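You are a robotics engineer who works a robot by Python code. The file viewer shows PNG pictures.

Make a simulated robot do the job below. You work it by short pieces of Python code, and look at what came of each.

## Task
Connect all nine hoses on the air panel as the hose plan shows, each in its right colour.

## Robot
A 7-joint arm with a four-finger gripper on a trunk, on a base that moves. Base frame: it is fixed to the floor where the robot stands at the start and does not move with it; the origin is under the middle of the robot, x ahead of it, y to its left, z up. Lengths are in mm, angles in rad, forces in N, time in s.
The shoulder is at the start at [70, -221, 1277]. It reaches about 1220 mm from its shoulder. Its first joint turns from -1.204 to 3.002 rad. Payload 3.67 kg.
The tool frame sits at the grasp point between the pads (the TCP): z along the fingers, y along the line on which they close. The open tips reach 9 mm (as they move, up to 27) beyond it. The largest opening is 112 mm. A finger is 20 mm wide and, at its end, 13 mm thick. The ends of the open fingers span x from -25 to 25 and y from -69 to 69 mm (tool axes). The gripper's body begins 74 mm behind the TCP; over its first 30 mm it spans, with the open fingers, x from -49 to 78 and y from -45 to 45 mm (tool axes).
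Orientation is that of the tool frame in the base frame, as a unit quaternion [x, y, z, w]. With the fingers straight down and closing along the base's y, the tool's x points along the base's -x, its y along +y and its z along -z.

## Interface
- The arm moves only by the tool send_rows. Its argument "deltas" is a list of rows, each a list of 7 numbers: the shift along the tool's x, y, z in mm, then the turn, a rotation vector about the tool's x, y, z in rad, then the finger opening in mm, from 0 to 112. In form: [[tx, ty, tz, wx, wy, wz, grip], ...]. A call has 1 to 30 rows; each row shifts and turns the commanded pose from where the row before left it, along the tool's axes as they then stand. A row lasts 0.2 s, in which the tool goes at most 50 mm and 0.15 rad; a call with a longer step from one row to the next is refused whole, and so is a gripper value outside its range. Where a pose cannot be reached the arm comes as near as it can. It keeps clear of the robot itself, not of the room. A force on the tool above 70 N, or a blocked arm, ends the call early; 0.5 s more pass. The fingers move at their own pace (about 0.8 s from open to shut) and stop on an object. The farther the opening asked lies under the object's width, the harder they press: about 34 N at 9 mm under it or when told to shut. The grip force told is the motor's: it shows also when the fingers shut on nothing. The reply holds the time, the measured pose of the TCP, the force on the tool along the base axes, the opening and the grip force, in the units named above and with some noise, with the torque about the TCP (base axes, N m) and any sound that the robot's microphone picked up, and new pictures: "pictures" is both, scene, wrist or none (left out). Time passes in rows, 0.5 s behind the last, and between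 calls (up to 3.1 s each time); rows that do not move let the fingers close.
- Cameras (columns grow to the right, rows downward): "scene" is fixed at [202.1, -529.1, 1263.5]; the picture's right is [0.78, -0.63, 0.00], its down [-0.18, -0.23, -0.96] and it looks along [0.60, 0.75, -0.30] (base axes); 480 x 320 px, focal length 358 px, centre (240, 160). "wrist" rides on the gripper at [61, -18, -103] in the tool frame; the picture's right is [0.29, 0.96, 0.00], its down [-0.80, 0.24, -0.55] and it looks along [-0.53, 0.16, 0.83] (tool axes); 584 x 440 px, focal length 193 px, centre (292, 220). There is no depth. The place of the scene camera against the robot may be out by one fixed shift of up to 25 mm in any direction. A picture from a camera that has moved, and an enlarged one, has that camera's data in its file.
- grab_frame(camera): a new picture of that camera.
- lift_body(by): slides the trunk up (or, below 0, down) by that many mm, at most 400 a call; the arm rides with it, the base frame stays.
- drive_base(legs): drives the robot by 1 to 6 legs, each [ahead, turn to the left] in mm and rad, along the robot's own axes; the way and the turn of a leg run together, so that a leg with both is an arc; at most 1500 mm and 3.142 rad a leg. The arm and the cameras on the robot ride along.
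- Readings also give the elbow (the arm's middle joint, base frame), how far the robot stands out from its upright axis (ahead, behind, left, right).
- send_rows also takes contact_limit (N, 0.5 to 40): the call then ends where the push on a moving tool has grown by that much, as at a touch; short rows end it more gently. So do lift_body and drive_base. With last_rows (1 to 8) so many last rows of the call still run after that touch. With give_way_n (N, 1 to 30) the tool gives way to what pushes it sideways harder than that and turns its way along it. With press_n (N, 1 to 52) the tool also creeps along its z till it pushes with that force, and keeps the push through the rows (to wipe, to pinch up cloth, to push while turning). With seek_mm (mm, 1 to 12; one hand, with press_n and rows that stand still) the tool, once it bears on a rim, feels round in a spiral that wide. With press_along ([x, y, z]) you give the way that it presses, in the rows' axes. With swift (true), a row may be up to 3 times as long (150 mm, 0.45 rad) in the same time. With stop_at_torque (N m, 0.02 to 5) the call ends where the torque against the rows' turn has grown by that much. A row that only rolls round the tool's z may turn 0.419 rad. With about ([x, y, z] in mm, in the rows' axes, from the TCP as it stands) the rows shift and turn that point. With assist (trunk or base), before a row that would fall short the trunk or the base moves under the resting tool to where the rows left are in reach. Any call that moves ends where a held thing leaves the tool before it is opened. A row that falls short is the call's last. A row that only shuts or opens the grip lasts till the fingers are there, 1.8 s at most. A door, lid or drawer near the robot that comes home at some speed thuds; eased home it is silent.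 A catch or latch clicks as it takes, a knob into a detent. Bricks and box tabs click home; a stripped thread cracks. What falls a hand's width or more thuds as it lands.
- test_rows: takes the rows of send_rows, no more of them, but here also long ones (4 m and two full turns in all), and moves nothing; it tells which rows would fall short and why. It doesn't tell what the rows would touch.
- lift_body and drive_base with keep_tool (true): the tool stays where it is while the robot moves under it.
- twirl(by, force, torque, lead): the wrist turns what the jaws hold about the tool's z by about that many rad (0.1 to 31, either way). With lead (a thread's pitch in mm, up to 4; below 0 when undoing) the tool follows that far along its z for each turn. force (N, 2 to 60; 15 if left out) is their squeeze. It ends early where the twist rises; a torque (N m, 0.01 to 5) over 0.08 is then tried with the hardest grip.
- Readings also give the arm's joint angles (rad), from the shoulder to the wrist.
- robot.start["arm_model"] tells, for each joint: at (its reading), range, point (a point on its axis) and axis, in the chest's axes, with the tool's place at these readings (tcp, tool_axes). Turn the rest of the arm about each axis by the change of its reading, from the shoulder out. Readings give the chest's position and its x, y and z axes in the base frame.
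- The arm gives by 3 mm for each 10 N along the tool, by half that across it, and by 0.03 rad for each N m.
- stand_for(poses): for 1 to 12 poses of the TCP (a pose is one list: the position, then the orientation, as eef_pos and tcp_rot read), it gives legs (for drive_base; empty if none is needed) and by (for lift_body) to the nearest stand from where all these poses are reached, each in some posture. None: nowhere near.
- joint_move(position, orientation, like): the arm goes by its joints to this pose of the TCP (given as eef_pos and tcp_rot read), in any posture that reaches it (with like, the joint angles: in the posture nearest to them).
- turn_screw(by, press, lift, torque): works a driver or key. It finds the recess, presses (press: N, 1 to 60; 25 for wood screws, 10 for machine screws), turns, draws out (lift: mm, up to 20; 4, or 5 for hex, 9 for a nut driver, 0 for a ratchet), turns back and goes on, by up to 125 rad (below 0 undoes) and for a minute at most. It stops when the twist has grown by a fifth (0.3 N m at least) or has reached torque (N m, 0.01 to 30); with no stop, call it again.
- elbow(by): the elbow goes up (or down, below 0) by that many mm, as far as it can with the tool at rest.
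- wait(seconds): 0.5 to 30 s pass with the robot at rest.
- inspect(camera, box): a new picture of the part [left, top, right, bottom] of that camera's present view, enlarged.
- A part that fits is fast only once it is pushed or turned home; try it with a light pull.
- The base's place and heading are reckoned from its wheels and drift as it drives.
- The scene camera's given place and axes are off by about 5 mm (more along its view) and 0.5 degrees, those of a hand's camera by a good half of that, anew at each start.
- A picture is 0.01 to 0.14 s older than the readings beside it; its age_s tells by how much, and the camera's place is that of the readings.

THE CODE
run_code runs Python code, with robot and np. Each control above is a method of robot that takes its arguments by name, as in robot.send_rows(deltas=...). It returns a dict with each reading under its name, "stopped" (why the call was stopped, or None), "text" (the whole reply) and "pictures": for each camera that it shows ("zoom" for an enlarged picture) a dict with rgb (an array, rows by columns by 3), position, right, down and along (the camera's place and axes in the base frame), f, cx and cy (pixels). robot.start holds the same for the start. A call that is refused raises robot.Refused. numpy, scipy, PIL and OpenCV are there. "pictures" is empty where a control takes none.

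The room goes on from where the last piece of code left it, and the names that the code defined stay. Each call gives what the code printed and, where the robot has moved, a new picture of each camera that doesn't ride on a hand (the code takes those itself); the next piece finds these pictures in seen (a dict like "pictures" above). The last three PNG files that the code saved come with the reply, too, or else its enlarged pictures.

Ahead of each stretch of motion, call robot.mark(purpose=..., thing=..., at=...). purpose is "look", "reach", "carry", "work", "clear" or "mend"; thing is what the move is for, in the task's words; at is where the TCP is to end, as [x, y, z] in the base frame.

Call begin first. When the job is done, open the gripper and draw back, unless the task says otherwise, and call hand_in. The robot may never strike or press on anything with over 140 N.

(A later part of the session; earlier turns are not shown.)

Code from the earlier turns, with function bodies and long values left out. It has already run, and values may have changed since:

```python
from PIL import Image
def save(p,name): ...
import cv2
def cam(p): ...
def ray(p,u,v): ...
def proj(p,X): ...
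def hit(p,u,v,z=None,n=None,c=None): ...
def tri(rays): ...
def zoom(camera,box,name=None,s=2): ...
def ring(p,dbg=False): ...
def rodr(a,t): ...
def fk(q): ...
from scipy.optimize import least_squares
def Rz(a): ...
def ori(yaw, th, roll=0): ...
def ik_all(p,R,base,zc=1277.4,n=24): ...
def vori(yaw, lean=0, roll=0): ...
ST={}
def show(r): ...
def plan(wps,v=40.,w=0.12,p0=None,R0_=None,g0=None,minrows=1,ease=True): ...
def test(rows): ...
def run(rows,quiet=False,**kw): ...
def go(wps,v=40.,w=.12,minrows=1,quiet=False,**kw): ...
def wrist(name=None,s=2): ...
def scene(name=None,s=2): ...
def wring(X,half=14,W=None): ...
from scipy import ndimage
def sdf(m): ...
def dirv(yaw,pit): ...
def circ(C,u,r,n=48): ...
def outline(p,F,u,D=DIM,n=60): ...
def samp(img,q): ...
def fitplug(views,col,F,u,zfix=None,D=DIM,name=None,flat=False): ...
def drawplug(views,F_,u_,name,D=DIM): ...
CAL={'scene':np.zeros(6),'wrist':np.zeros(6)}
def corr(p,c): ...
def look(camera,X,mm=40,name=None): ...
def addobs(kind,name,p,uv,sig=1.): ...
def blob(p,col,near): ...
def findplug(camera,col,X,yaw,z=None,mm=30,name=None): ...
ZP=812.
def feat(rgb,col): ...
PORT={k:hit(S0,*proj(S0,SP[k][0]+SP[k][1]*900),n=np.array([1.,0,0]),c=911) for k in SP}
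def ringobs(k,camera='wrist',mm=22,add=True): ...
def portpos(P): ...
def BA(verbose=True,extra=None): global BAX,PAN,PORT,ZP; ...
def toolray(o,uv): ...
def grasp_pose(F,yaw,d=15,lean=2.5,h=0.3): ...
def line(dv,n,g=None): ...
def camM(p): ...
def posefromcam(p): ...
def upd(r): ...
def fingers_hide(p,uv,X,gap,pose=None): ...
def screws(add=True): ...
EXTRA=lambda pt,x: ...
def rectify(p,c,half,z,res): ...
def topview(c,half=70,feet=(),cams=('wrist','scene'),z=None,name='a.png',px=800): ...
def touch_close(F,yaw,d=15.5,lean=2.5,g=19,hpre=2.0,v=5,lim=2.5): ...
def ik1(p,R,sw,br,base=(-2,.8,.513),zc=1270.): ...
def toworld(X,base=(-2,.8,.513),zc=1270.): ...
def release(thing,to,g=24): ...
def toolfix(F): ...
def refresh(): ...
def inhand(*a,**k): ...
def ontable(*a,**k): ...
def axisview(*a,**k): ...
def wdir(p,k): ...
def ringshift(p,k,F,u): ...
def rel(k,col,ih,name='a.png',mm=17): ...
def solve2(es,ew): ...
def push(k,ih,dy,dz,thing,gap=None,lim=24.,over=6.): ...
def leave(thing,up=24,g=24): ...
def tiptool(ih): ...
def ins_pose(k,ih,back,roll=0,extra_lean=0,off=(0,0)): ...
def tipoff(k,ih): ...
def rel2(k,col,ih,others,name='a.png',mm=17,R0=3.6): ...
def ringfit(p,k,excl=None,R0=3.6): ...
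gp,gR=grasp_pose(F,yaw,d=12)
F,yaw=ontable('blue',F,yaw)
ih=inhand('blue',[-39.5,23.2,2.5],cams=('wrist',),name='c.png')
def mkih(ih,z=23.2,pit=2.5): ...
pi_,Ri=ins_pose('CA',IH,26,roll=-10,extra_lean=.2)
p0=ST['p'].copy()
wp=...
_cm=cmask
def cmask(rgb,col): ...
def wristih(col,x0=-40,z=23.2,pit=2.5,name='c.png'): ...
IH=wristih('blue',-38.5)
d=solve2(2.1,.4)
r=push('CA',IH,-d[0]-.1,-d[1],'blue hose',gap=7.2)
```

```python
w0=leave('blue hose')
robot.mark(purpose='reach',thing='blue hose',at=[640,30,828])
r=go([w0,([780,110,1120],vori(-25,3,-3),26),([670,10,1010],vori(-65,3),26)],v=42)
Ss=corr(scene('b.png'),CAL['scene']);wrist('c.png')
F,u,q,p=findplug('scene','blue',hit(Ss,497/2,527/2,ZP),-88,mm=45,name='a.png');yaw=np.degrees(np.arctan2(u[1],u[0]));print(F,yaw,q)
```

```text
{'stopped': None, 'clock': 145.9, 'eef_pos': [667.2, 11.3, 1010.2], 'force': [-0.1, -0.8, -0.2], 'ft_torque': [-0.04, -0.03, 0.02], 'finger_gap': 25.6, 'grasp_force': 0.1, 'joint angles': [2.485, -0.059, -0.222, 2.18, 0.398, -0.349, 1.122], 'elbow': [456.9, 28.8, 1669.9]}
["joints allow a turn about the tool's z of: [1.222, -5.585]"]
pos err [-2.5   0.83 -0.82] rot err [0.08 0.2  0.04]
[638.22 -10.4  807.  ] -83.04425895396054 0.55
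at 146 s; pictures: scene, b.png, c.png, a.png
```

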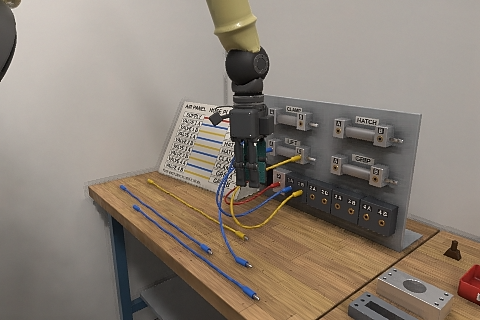

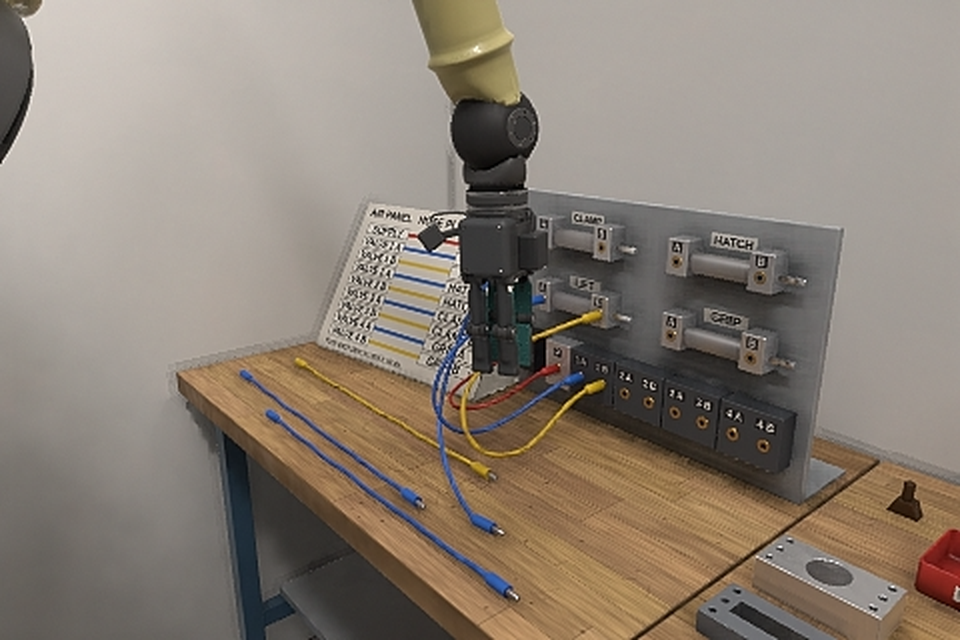

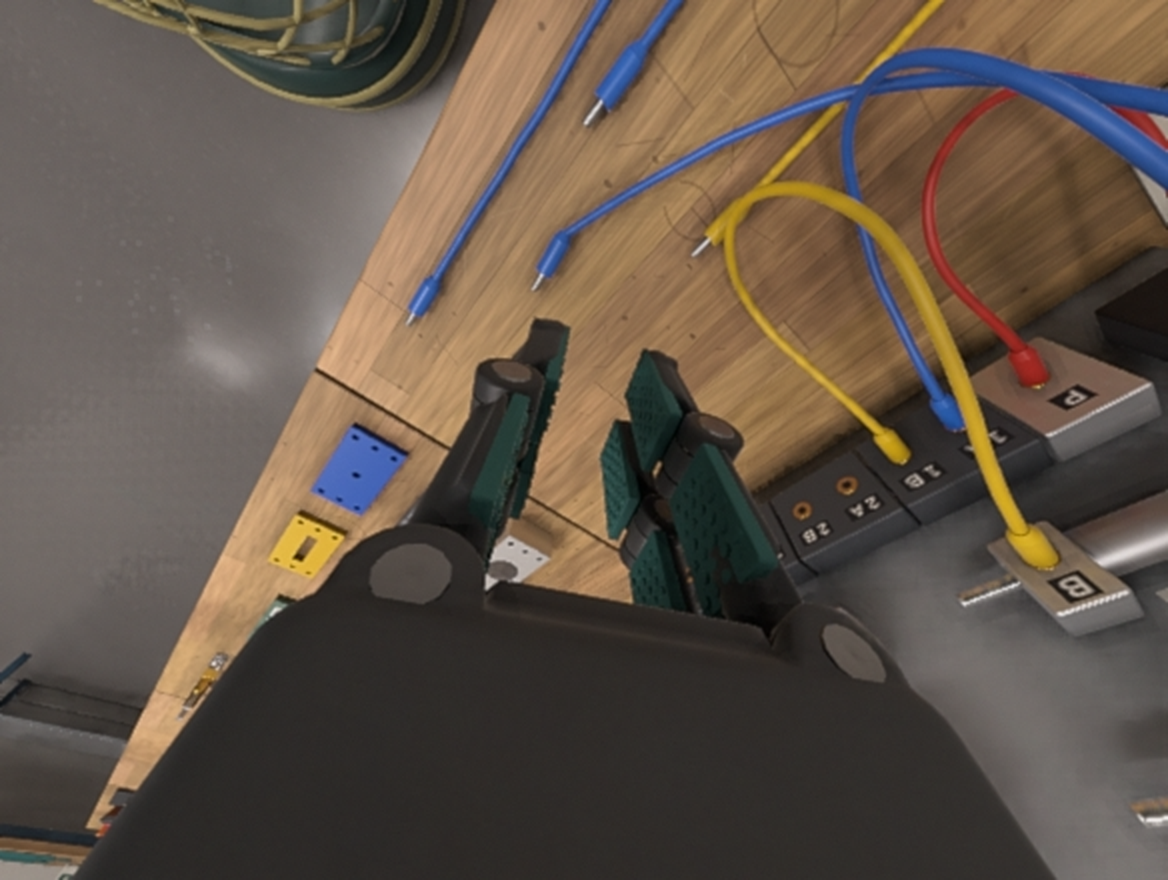

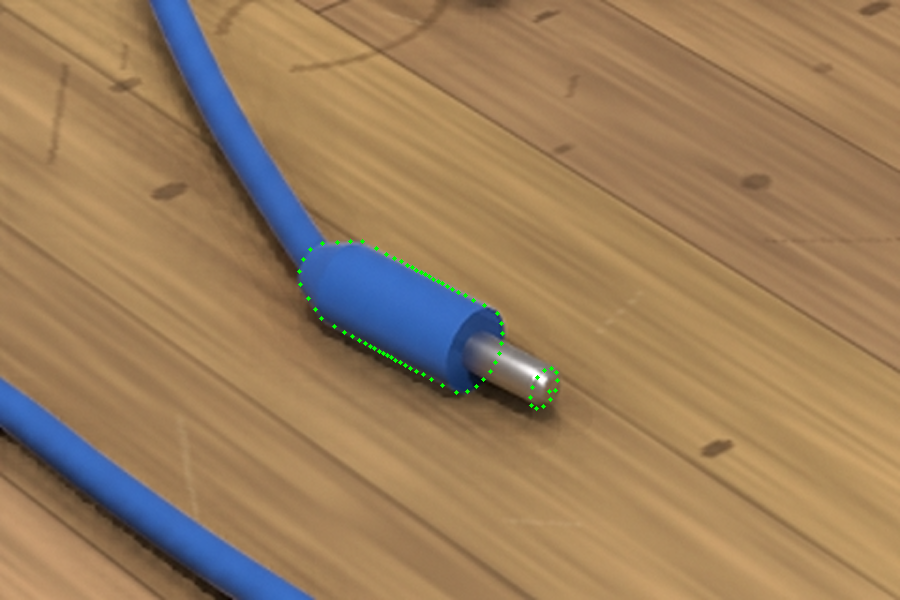

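```python
Ww=corr(wrist(),CAL['wrist']);zs_=corr(zoom('scene',[195,130,345,275],'a.png',2.5),CAL['scene'])
def along(pw,uv,ps,col):
    o,d=ray(pw,*uv);t=np.arange(40,700,1.);X=o+np.outer(t,d);X=X[(X[:,2]>801)&(X[:,0]<925)]
    m=(feat(ps['rgb'],col)>{'blue':.12,'yellow':.5,'red':.3}[col]).astype(float);v=samp(m,proj(ps,X))>.5;lab,n=ndimage.label(v)
    return [X[lab==i+1].mean(0).round().astype(int).tolist() for i in range(n)]
for nm,col,pts in [('CA','blue',[(600,212),(680,165),(760,125),(830,98),(950,78),(1090,88),(1150,97)]),('LA','blue',[(1150,172),(1050,100),(940,58),(870,75),(850,130),(855,210),(890,310)]),('LB','yellow',[(990,450),(940,330),(880,225),(800,190),(735,215),(745,290),(810,370)]),('red','red',[(1150,125),(1000,97),(932,190),(970,300)])]:
    print(nm)
    for uv in pts: print('  ',uv,along(Ww,np.array(uv)/2,zs_,col))
```

```text
CA
   (600, 212) [[629, 58, 987], [630, 57, 974], [635, 53, 905], [643, 47, 808]]
   (680, 165) [[625, 70, 1070], [639, 82, 969], [643, 85, 943], [650, 90, 893], [662, 99, 815], [664, 100, 802]]
   (760, 125) [[627, 76, 1070], [653, 108, 948], [666, 123, 892], [677, 137, 837]]
   (830, 98) [[631, 82, 1068], [669, 132, 931], [692, 164, 848]]
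   (950, 78) [[638, 90, 1065], [696, 164, 926], [718, 192, 874], [738, 217, 827]]
   (1090, 88) [[650, 101, 1061], [737, 198, 922]]
   (1150, 97) [[657, 107, 1058], [751, 206, 930]]
LA
   (1150, 172) [[736, 166, 978], [754, 182, 957]]
   (1050, 100) [[648, 98, 1062], [727, 184, 929]]
   (940, 58) [[635, 89, 1067], [652, 112, 1023], [705, 187, 882]]
   (870, 75) [[632, 84, 1068], [644, 103, 1027], [684, 159, 897]]
   (850, 130) [[634, 82, 1067], [675, 125, 953], [683, 134, 928], [714, 166, 842]]
   (855, 210) [[641, 80, 1065], [682, 106, 984], [759, 155, 829]]
   (890, 310) [[741, 109, 952], [820, 136, 850]]
LB
   (990, 450) [[831, 108, 964]]
   (940, 330) []
   (880, 225) [[726, 130, 921]]
   (800, 190) [[700, 121, 893], [704, 124, 881], [721, 136, 835], [724, 138, 827]]
   (735, 215) [[679, 92, 915], [699, 101, 849], [712, 106, 808]]
   (745, 290) [[750, 81, 826]]
   (810, 370) [[820, 79, 852]]
red
   (1150, 125) [[661, 107, 1057], [747, 191, 947], [816, 259, 858]]
   (1000, 97) [[643, 93, 1064], [709, 167, 937], [722, 182, 912], [751, 215, 856]]
   (932, 190) [[647, 87, 1062], [697, 125, 976], [735, 154, 911], [770, 181, 851], [799, 202, 801]]
   (970, 300) [[836, 166, 868], [875, 184, 824]]
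at 146 s; pictures: a.png
```

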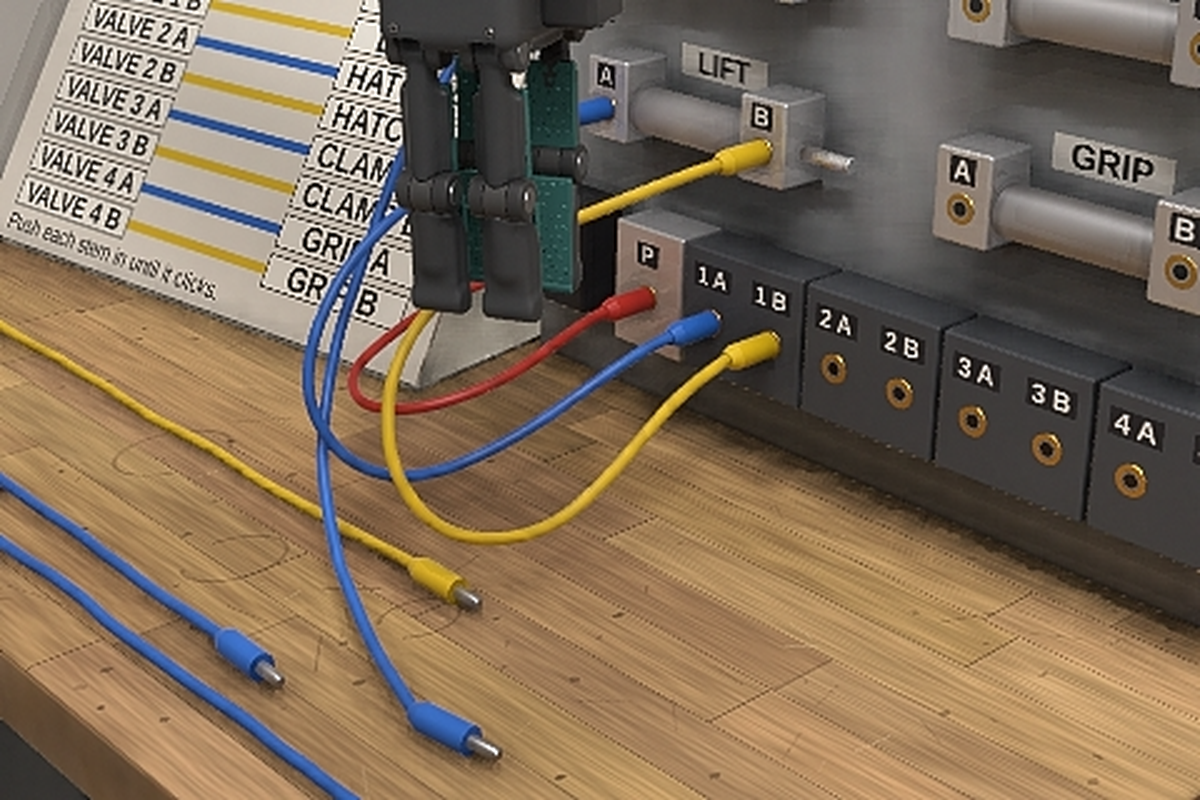

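```python
gp,gR=grasp_pose(F,yaw-3,d=15.5)
wp=[([645,15,915],vori(-82,2.5),30),(gp+[0,0,28],gR,32)]
test(plan(wp))
r=go(wp,v=36)
F,yaw=ontable('blue',F,yaw,cams=('wrist',))
topview(F[:2]+[0,30],75,feet=[(*grasp_pose(F,yaw),32),(*grasp_pose(F,yaw),13)])
```

```text
every row is in reach
{'stopped': None, 'clock': 147.5, 'eef_pos': [637.5, 33.8, 859.4], 'force': [-0.1, -0.5, 0.6], 'ft_torque': [-0.01, 0.04, -0.01], 'finger_gap': 32.0, 'grasp_force': 0.1, 'joint angles': [2.203, -0.012, -0.119, 2.138, 0.635, -0.103, 1.312], 'elbow': [558.3, 56.1, 1555.7]}
["joints allow a turn about the tool's z of: [2.269, -6.109]"]
pos err [2.24 1.55 2.53] rot err [-0.13 -0.03  0.11]
plug [638.06  -8.1  807.  ] yaw -82.1 pitch 0.0 q 0.56 [111] tool [-38.29  -2.44  53.11]
at 147 s; pictures: scene, b.png, a.png
```

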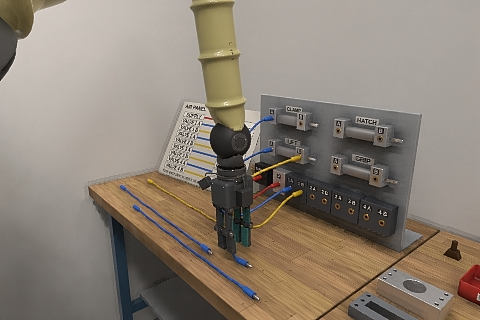

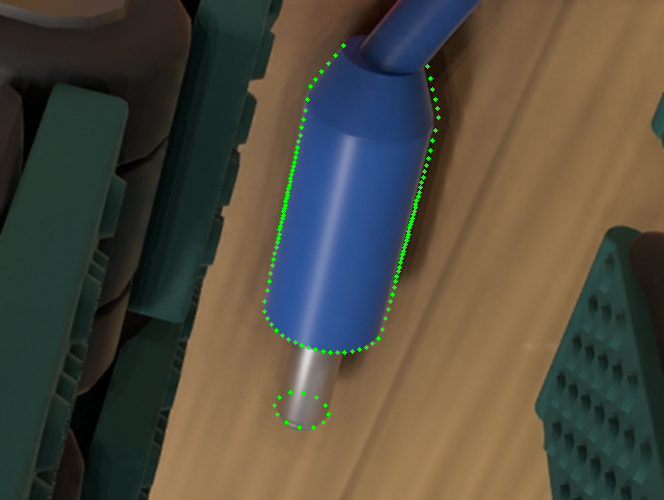

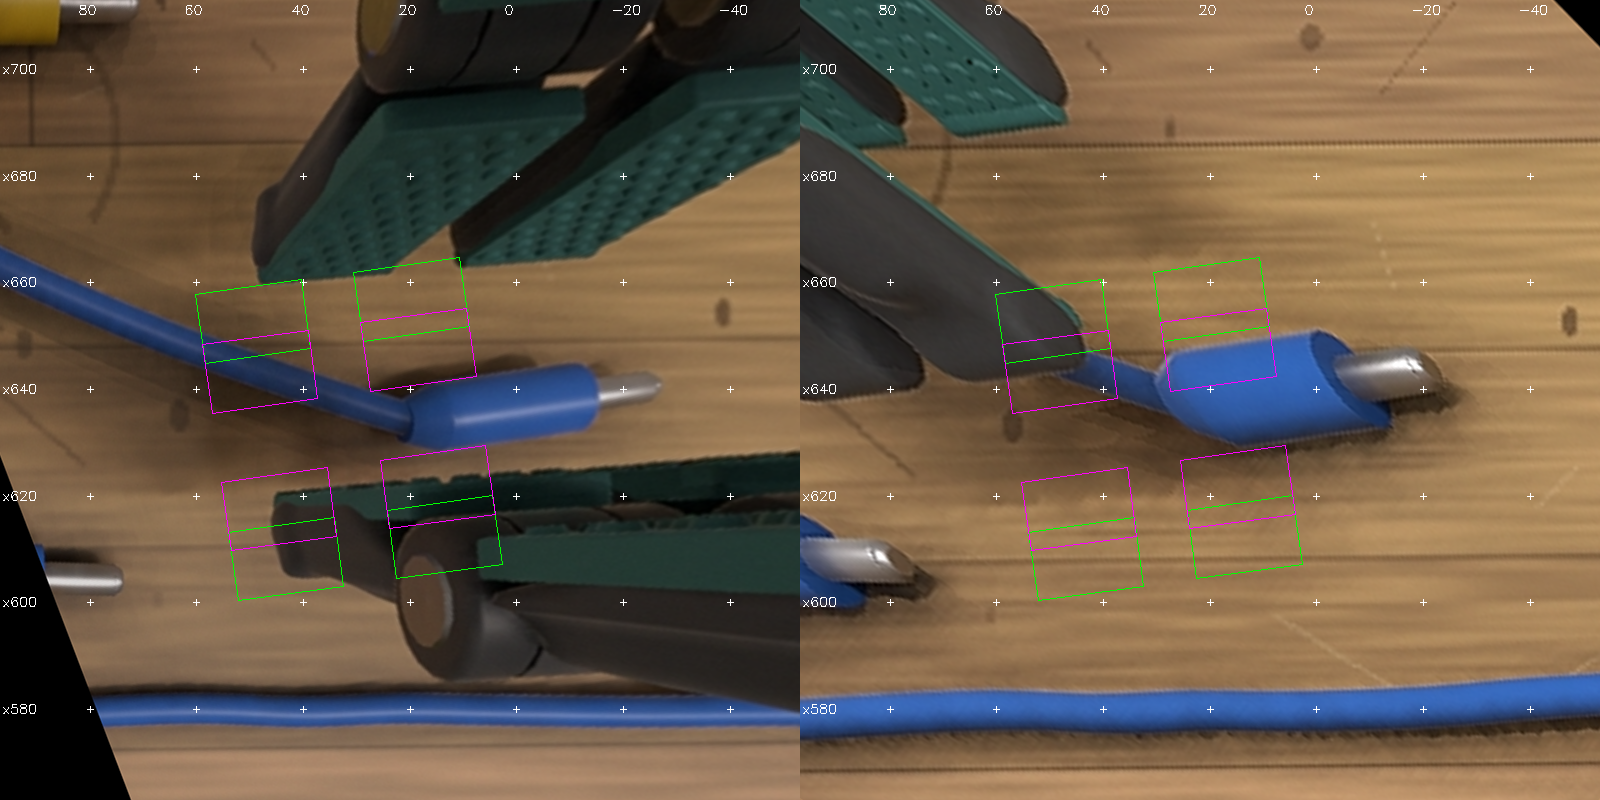

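```python
def straighten(col,Fv,yw,g0,dback=13):
    ga,Ra=grasp_pose(Fv,yw,d=5,lean=2.5,h=2.2);gb,Rb=grasp_pose(Fv,yw,d=dback,lean=2.5,h=2.2)
    rows=plan([(ga+[0,0,12],Ra,g0),(ga,Ra,g0)],v=13)
    rows+=[[0,0,0,0,0,0,float(g)] for g in list(np.arange(g0-10,17,-10))+[14.,14.,19.]]
    rows+=plan([(gb,Rb,19)],v=5,p0=ga,R0_=Ra,g0=19)
    r=run(rows);print(ST['p']-gb)
    return ontable(col,Fv,yw,cams=('wrist','scene'))
F,yaw=straighten('blue',np.array([631.1,-8.4,0]),-100,33)
topview(F[:2]+[0,30],75,feet=[(ST['p'],ST['R'],19)])
```

```text
{'stopped': None, 'clock': 151.0, 'eef_pos': [637.8, 29.7, 829.4], 'force': [-0.4, -0.3, 0.6], 'ft_torque': [0.03, -0.01, 0.01], 'finger_gap': 19.5, 'grasp_force': 0.1, 'joint angles': [2.14, 0.007, -0.115, 2.108, 0.759, -0.086, 1.429], 'elbow': [572.4, 55.9, 1526.5]}
["joints allow a turn about the tool's z of: [2.094, -6.283]"]
[-0.73 -2.51 -1.18]
plug [628.01 -11.63 807.  ] yaw -103.2 pitch 0.0 q 0.39 [57, 79] tool [-39.21  -1.92  23.31]
at 151 s; pictures: scene, b.png, a.png
```

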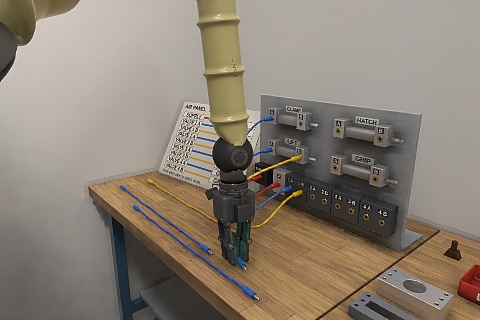

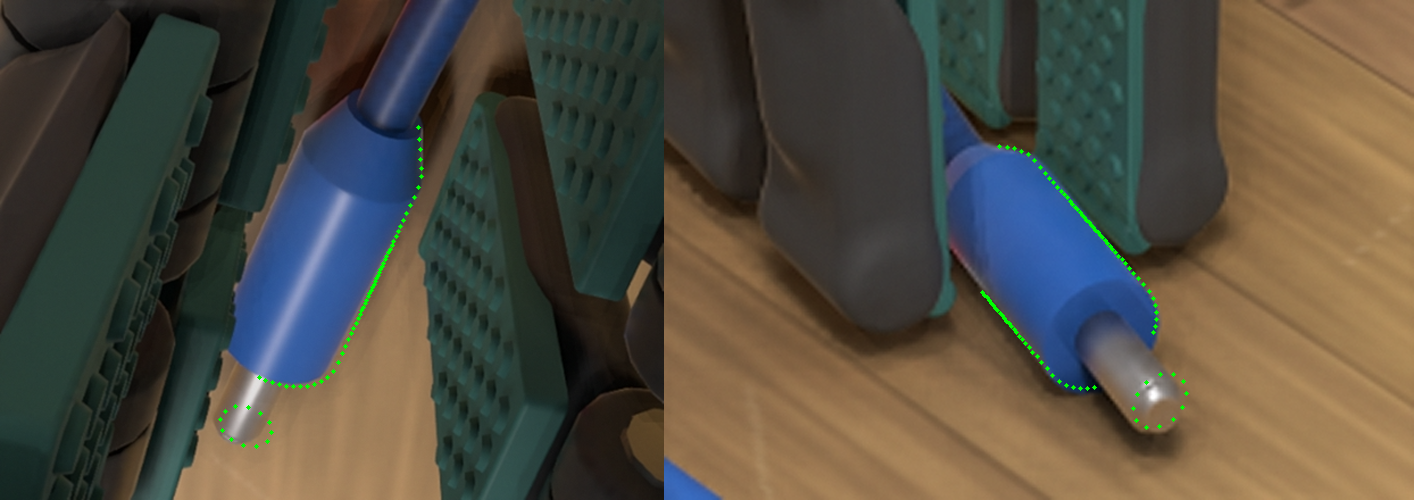

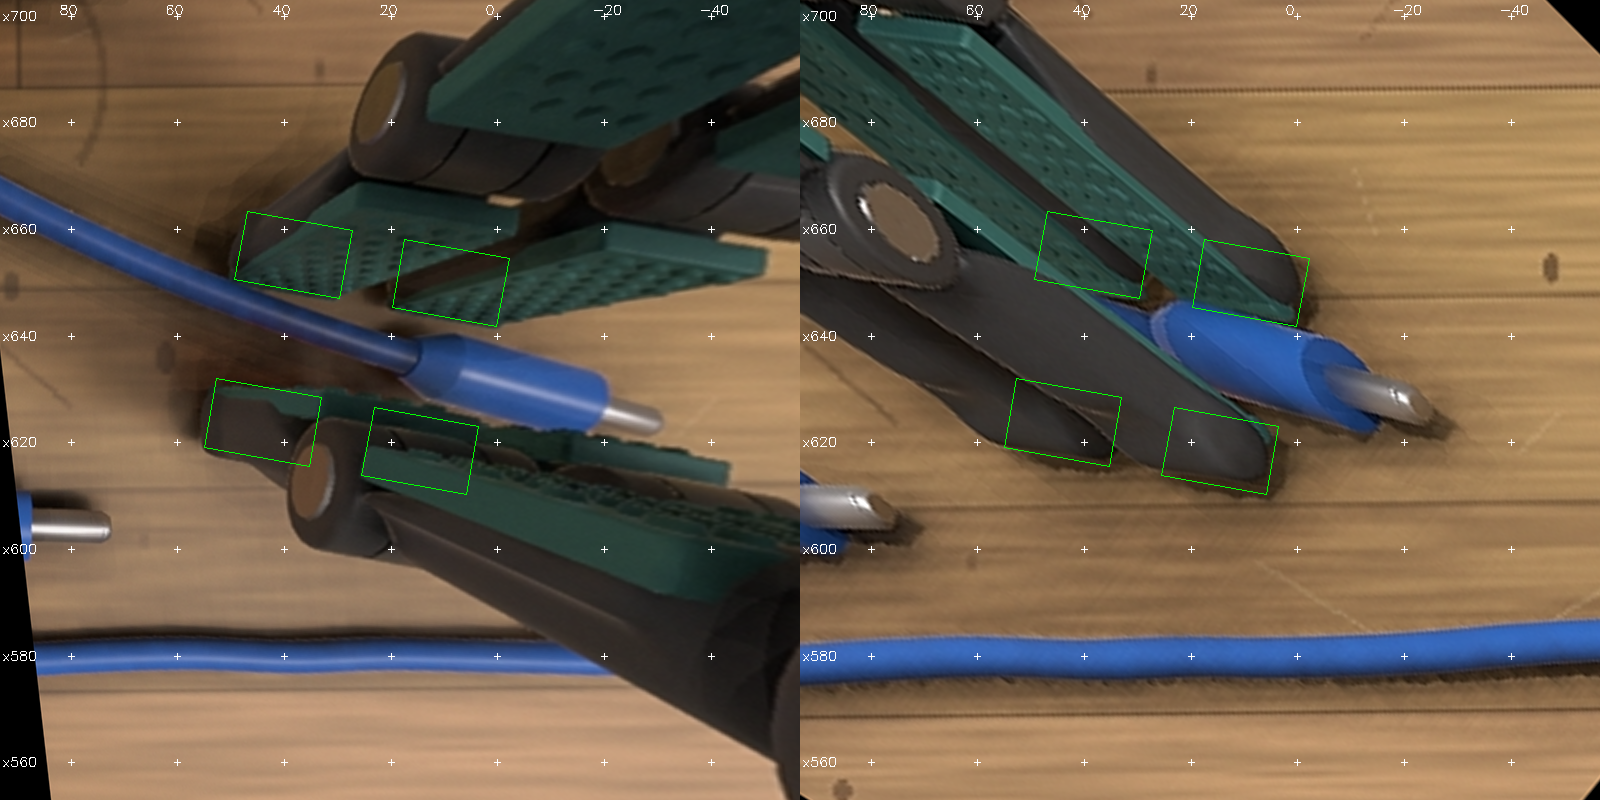

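```python
r=touch_close(toolfix(F),-104,d=15.5,g=19,hpre=1.5)
IH=wristih('blue')
assert 12<r['finger_gap']<13.6 and -44<IH[0]<-37
pi_,Ri=ins_pose('3A',IH,26,roll=10,extra_lean=1.0)
robot.mark(purpose='carry',thing='blue hose',at=(pi_+[26,0,0]).round().tolist())
p0=ST['p'].copy()
wp=[(p0+[-3,0,32],None,2),([600,50,1040],vori(-80,3),2),([640,60,1230],vori(-45,3),2),([755,-40,1130],vori(-15,3,5),2),([822,-44,950],Ri,2),(pi_+[-14,0,6],Ri,2),(pi_,Ri,2)]
rows=plan(wp,v=42);print(len(rows));test(rows)
```

```text
{'stopped': None, 'clock': 153.1, 'eef_pos': [639.5, 28.7, 828.2], 'force': [0.2, 0.0, 1.5], 'ft_torque': [-0.02, -0.01, -0.01], 'finger_gap': 13.0, 'grasp_force': 33.7, 'joint angles': [2.136, 0.012, -0.113, 2.105, 0.791, -0.082, 1.461], 'elbow': [573.9, 53.2, 1528.2]}
["joints allow a turn about the tool's z of: [2.094, -6.283]", 'a touch in row 4; it went on from row 6']
vs plan [0.22 1.33 0.1 ]
in hand [-41.08  -1.28]
25
every row is in reach
at 153 s; pictures: scene, c.png
```

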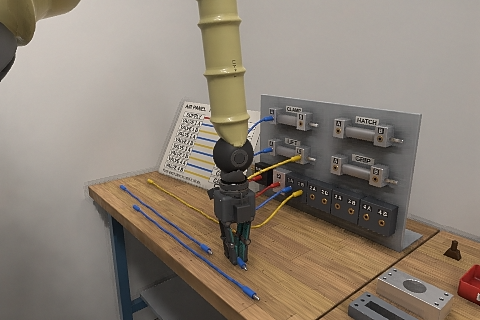

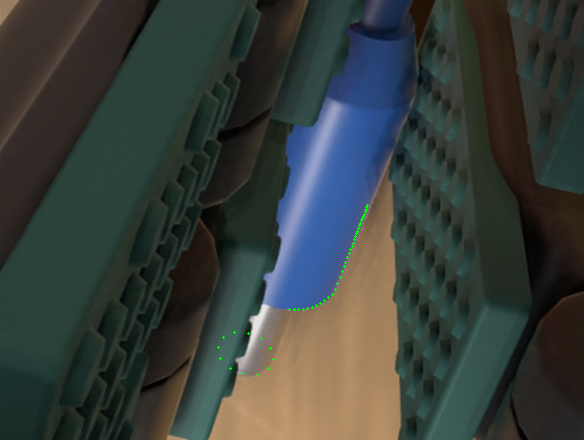

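```python
r=run(rows);print(ST['p']-pi_)
scene('b.png');IH=wristih('blue',IH[0]);wrist('c.png')
e=rel2('3A','blue',IH,['4A','4B'],R0=5)
```

```text
{'stopped': None, 'clock': 158.7, 'eef_pos': [851.5, -41.5, 897.8], 'force': [-0.5, 0.6, 0.8], 'ft_torque': [-0.01, -0.01, -0.01], 'finger_gap': 13.0, 'grasp_force': 34.4, 'joint angles': [2.238, 0.494, -0.079, 1.763, -0.185, -0.335, 0.22], 'elbow': [624.6, -190.9, 1533.1]}
["joints allow a turn about the tool's z of: [3.84, -4.014]"]
[-0.83  0.69  2.32]
in hand [-41.1   -1.13]
 ring 3A [ 0.7 -0.3] 8.8 
 ring 4A [ 0.65 -0.65] 14.8 
 ring 4B [ 0.9  -0.65] 14.2 
 panel shift [-0.46  0.6  -0.36] sd [0.23 0.1  0.19] res 1.6
  scene px/mm 12.3 predicted off 2.43
  wrist px/mm 18.4 predicted off 1.07
stem off [-11.25   0.     2.98] model [-12.    -0.03   2.61]
at 159 s; pictures: scene, b.png, c.png, a.png
```

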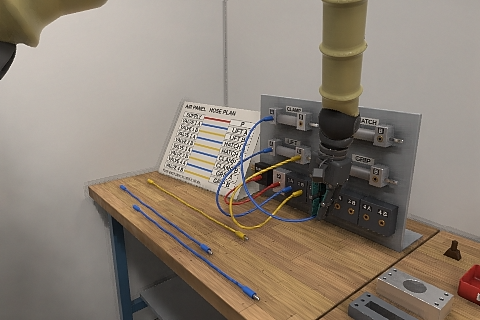

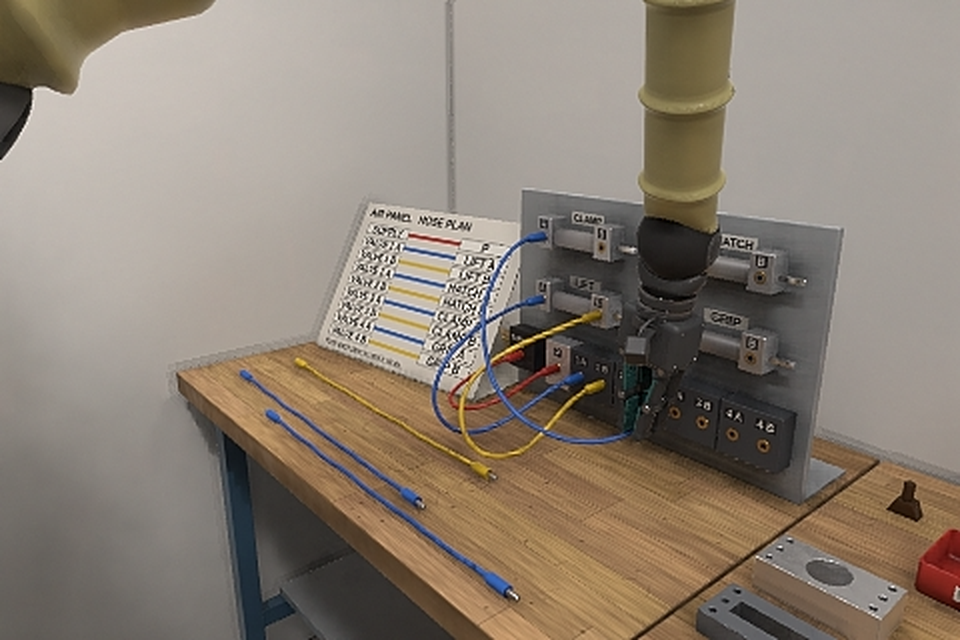

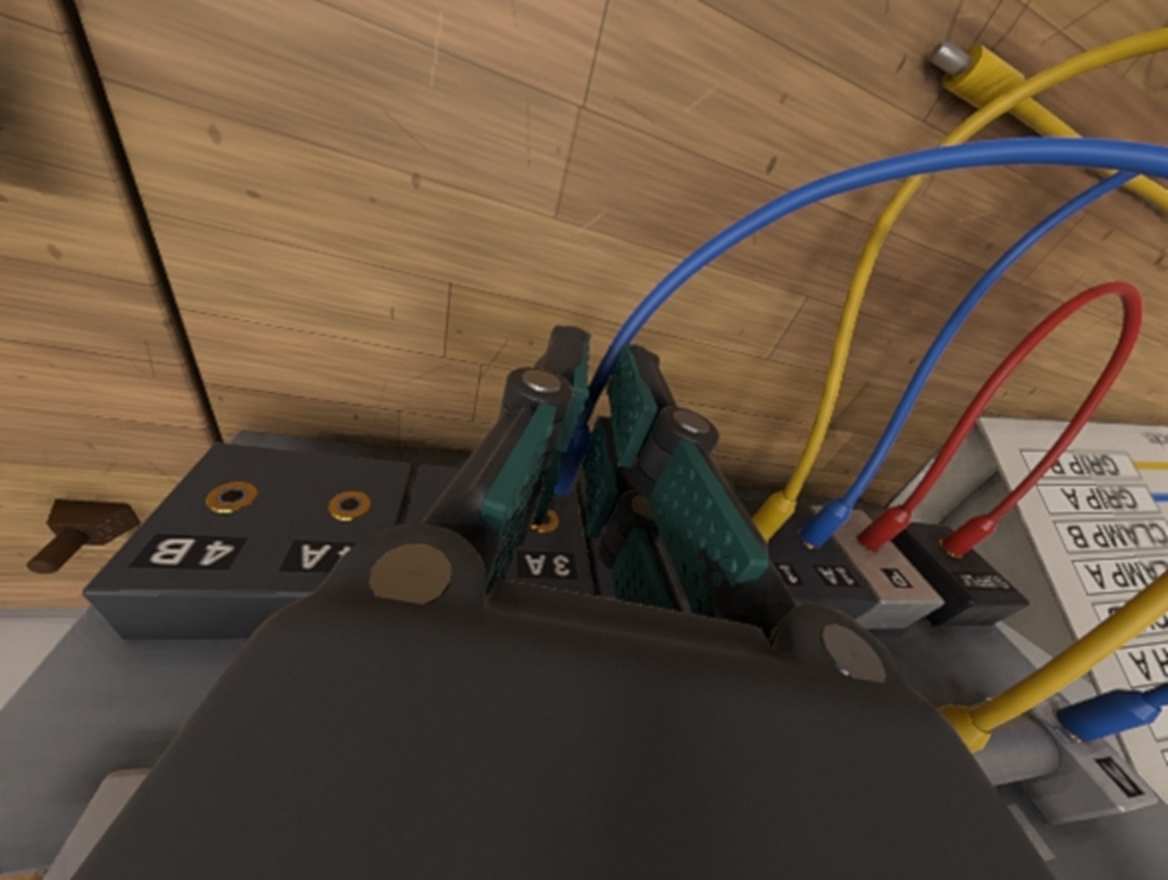

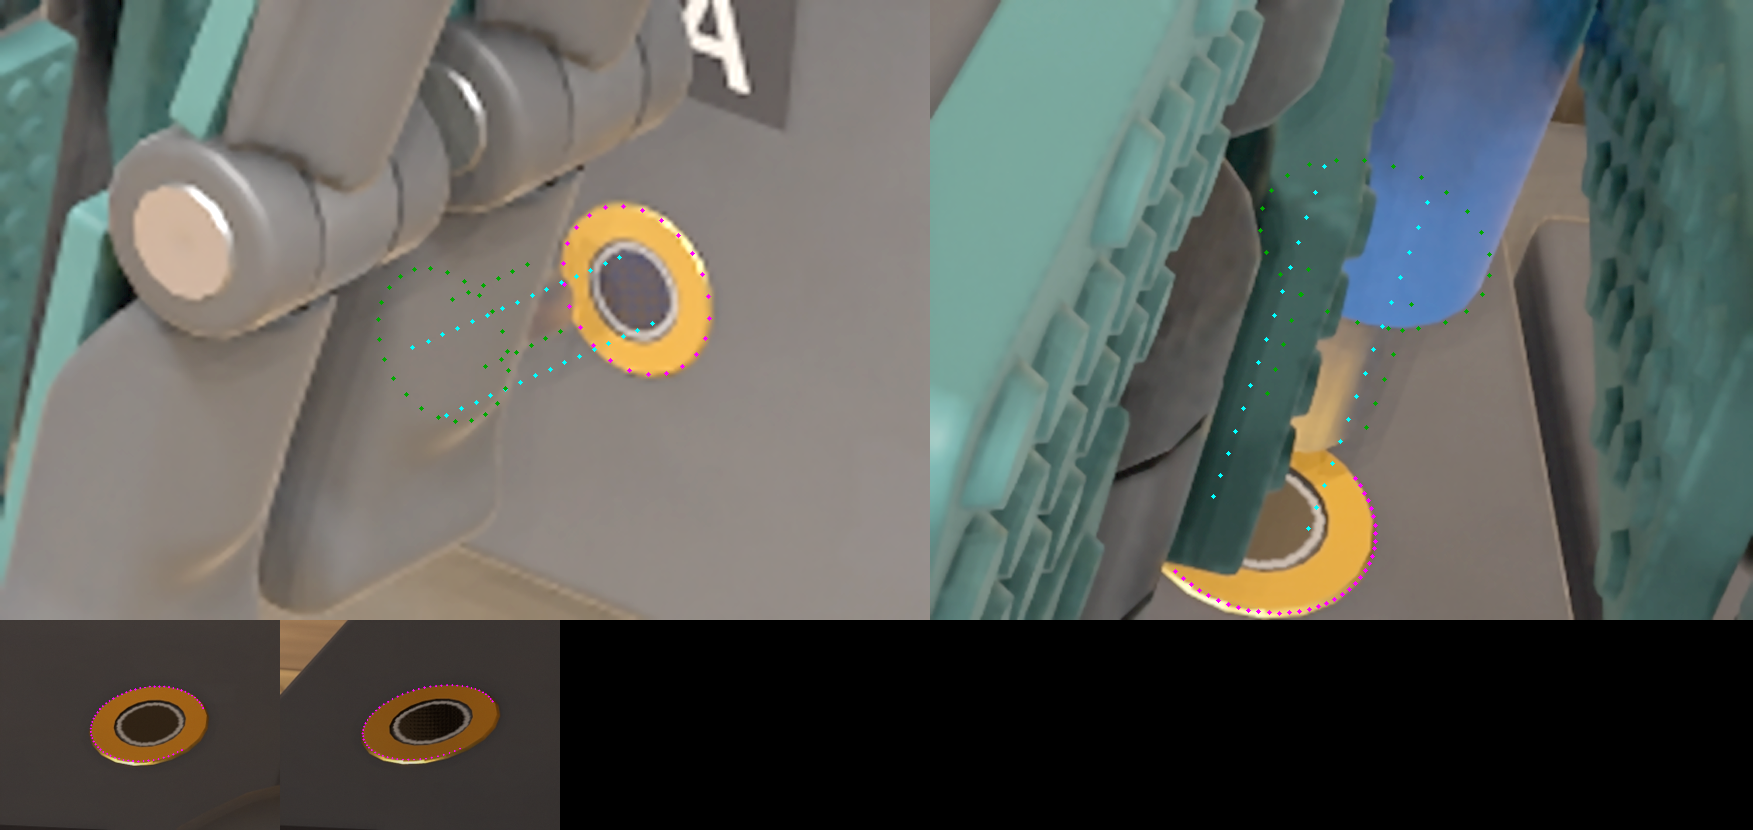

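```python
r=push('3A',IH,0.2,-2.7,'blue hose',gap=11.2,over=5.5)
look('wrist',PORT['3A']-[10,0,0],22,'a.png');
```

```text
entered [ 5.16  0.54 -2.35] moved [17.16  0.57 -4.96] [-3.4, 1.9, 2.8] None
{'stopped': None, 'clock': 161.8, 'eef_pos': [879.5, -42.0, 894.8], 'force': [-14.8, 2.5, 3.4], 'ft_torque': [0.07, 0.27, 0.2], 'finger_gap': 12.7, 'grasp_force': 34.2, 'joint angles': [2.199, 0.511, -0.054, 1.676, -0.182, -0.401, 0.201], 'elbow': [632.1, -195.4, 1514.1]}
["joints allow a turn about the tool's z of: [3.84, -3.84]", 'heard: snap']
tip-port [15.8  -0.25 -1.07]
at 162 s; pictures: scene, a.png
```

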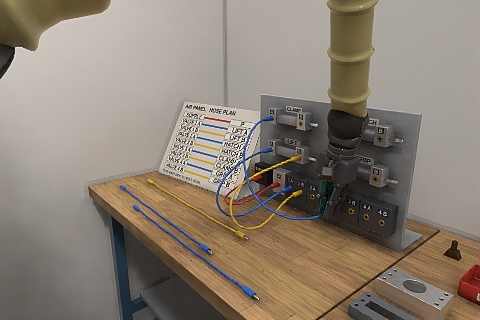

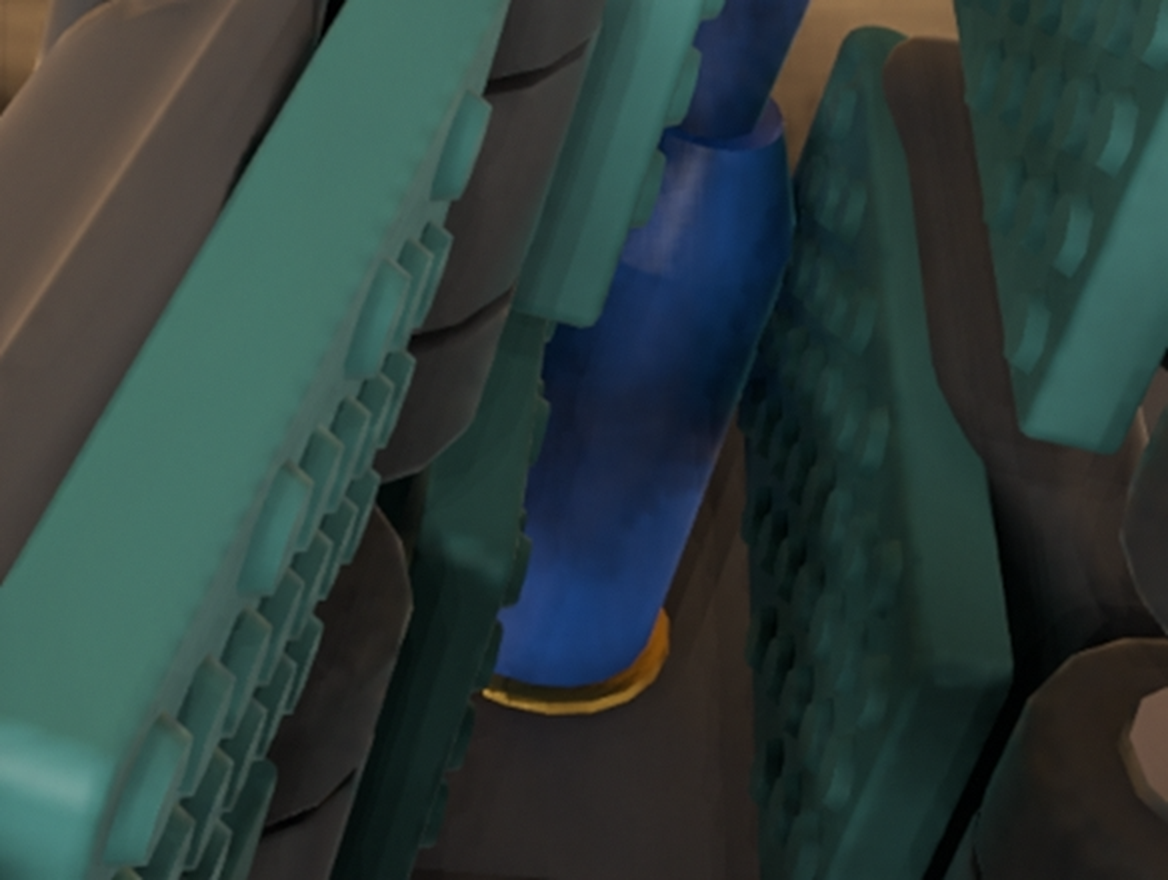

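```python
F=np.array([711,627,ZP]);yaw=89
gp,gR=grasp_pose(F,yaw,d=14)
w0=leave('blue hose')
robot.mark(purpose='reach',thing='yellow hose',at=gp.round().tolist())
wp=[w0,([840,-50,990],vori(5,3,6),26),([760,40,1110],vori(25,3),26),([690,330,1080],vori(70,3),26),([708,565,920],vori(yaw-2,2.5),26),(gp+[0,0,26],gR,26)]
test(plan(wp,v=42))
r=go(wp,v=42)
wrist('c.png')
F,yaw=ontable('yellow',F,yaw)
```

```text
every row is in reach
{'stopped': None, 'clock': 169.1, 'eef_pos': [712.2, 584.8, 854.0], 'force': [0.1, 0.0, 0.1], 'ft_torque': [0.02, 0.03, 0.0], 'finger_gap': 25.6, 'grasp_force': 0.1, 'joint angles': [1.751, -0.255, 0.454, 0.887, -0.485, -0.895, -0.403], 'elbow': [533.6, 210.0, 1335.0]}
["joints allow a turn about the tool's z of: [3.491, -2.793]"]
pos err [ 1.65 -0.2   1.03] rot err [ 0.29  0.05 -0.32]
plug [710.03 627.53 807.  ] yaw 90.7 pitch 0.0 q 0.99 [111] tool [-38.39   2.81  49.73]
at 169 s; pictures: scene, c.png, b.png
```

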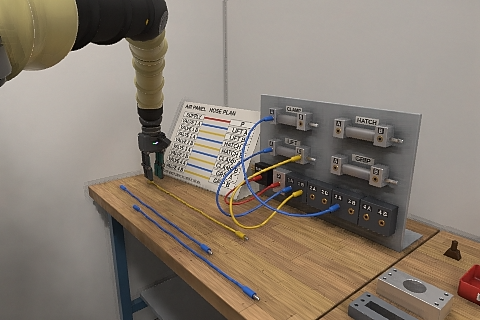

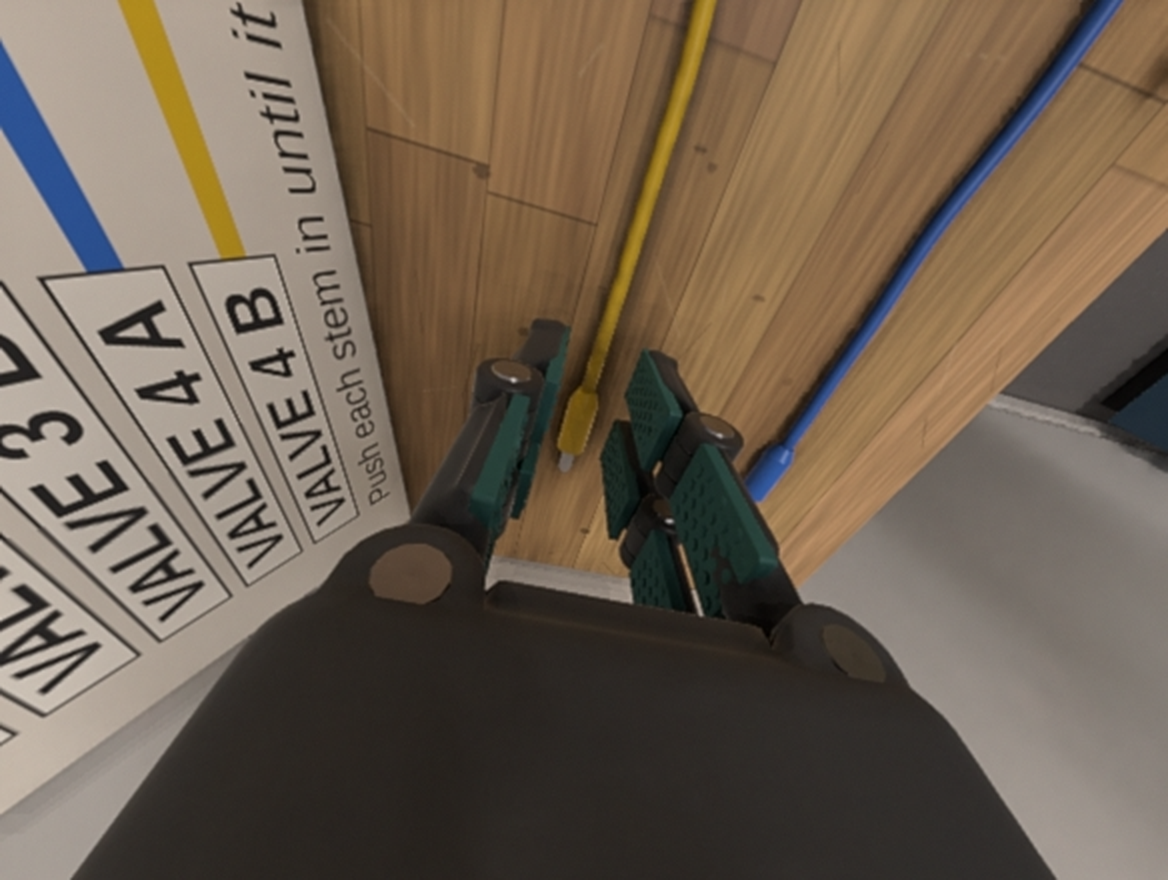

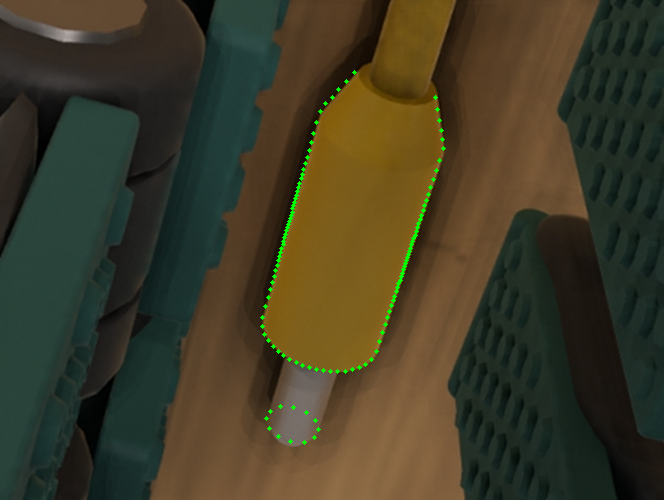

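```python
print(F,yaw,ST['p'],ST['g'])
scene('s.png'); wrist('w.png')
```

```text
[710.03 627.53 807.  ] 90.69845926488007 [711.95 586.71 854.8 ] 26.0
at 169 s; pictures: s.png, w.png
```

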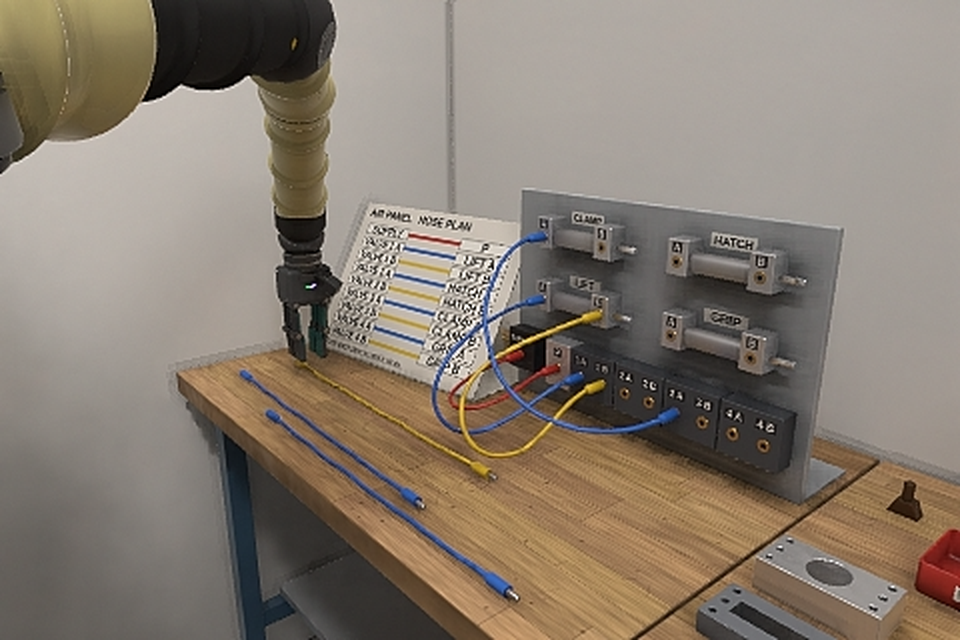

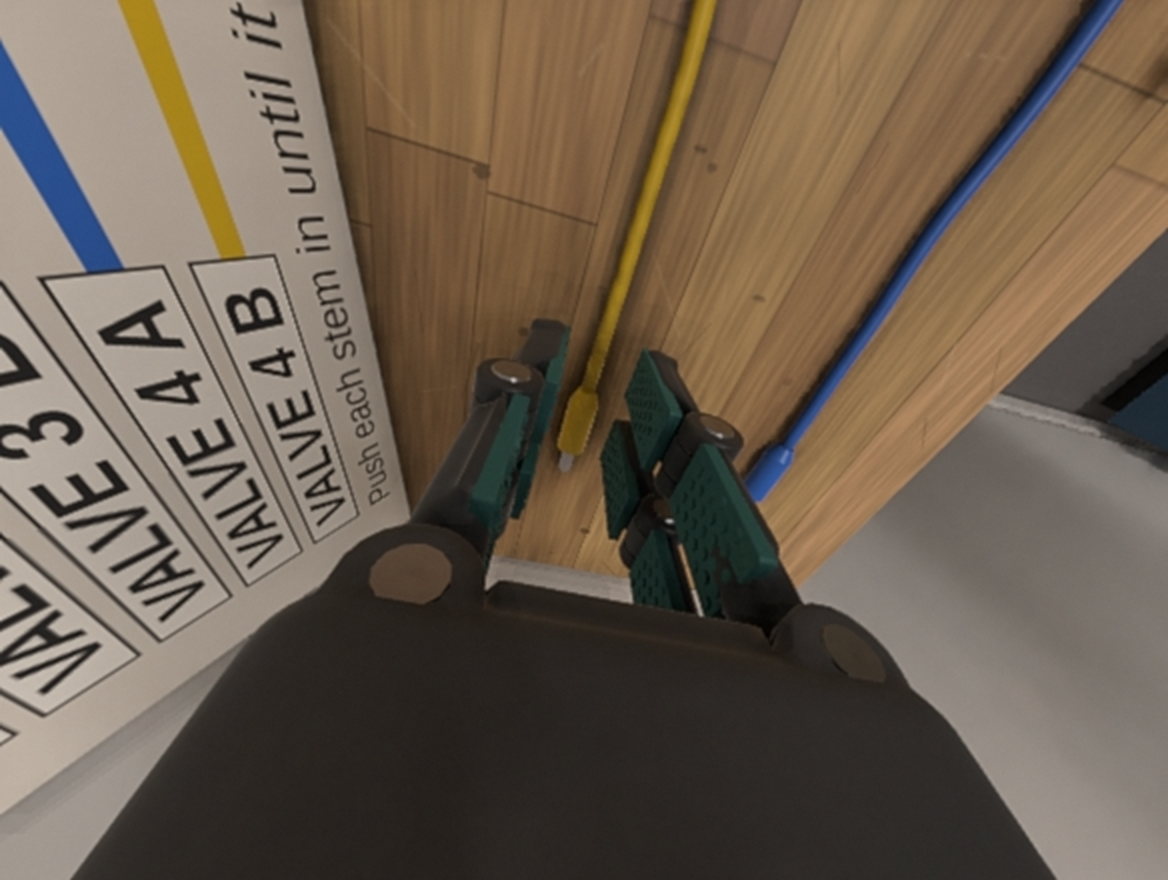

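```python
r=touch_close(toolfix(F),yaw,d=14.,g=20)
IH=wristih('yellow')
```

```text
{'stopped': None, 'clock': 172.8, 'eef_pos': [706.7, 588.5, 829.0], 'force': [0.5, -0.4, 0.4], 'ft_torque': [0.01, 0.0, -0.01], 'finger_gap': 12.8, 'grasp_force': 31.3, 'joint angles': [1.705, -0.269, 0.445, 0.848, -0.496, -0.892, -0.436], 'elbow': [528.8, 216.5, 1309.7]}
["joints allow a turn about the tool's z of: [3.665, -2.793]", 'a touch in row 10; it went on from row 12']
vs plan [-3.86  2.45  0.34]
in hand [-36.94  -0.96]
at 173 s; pictures: scene, c.png
```

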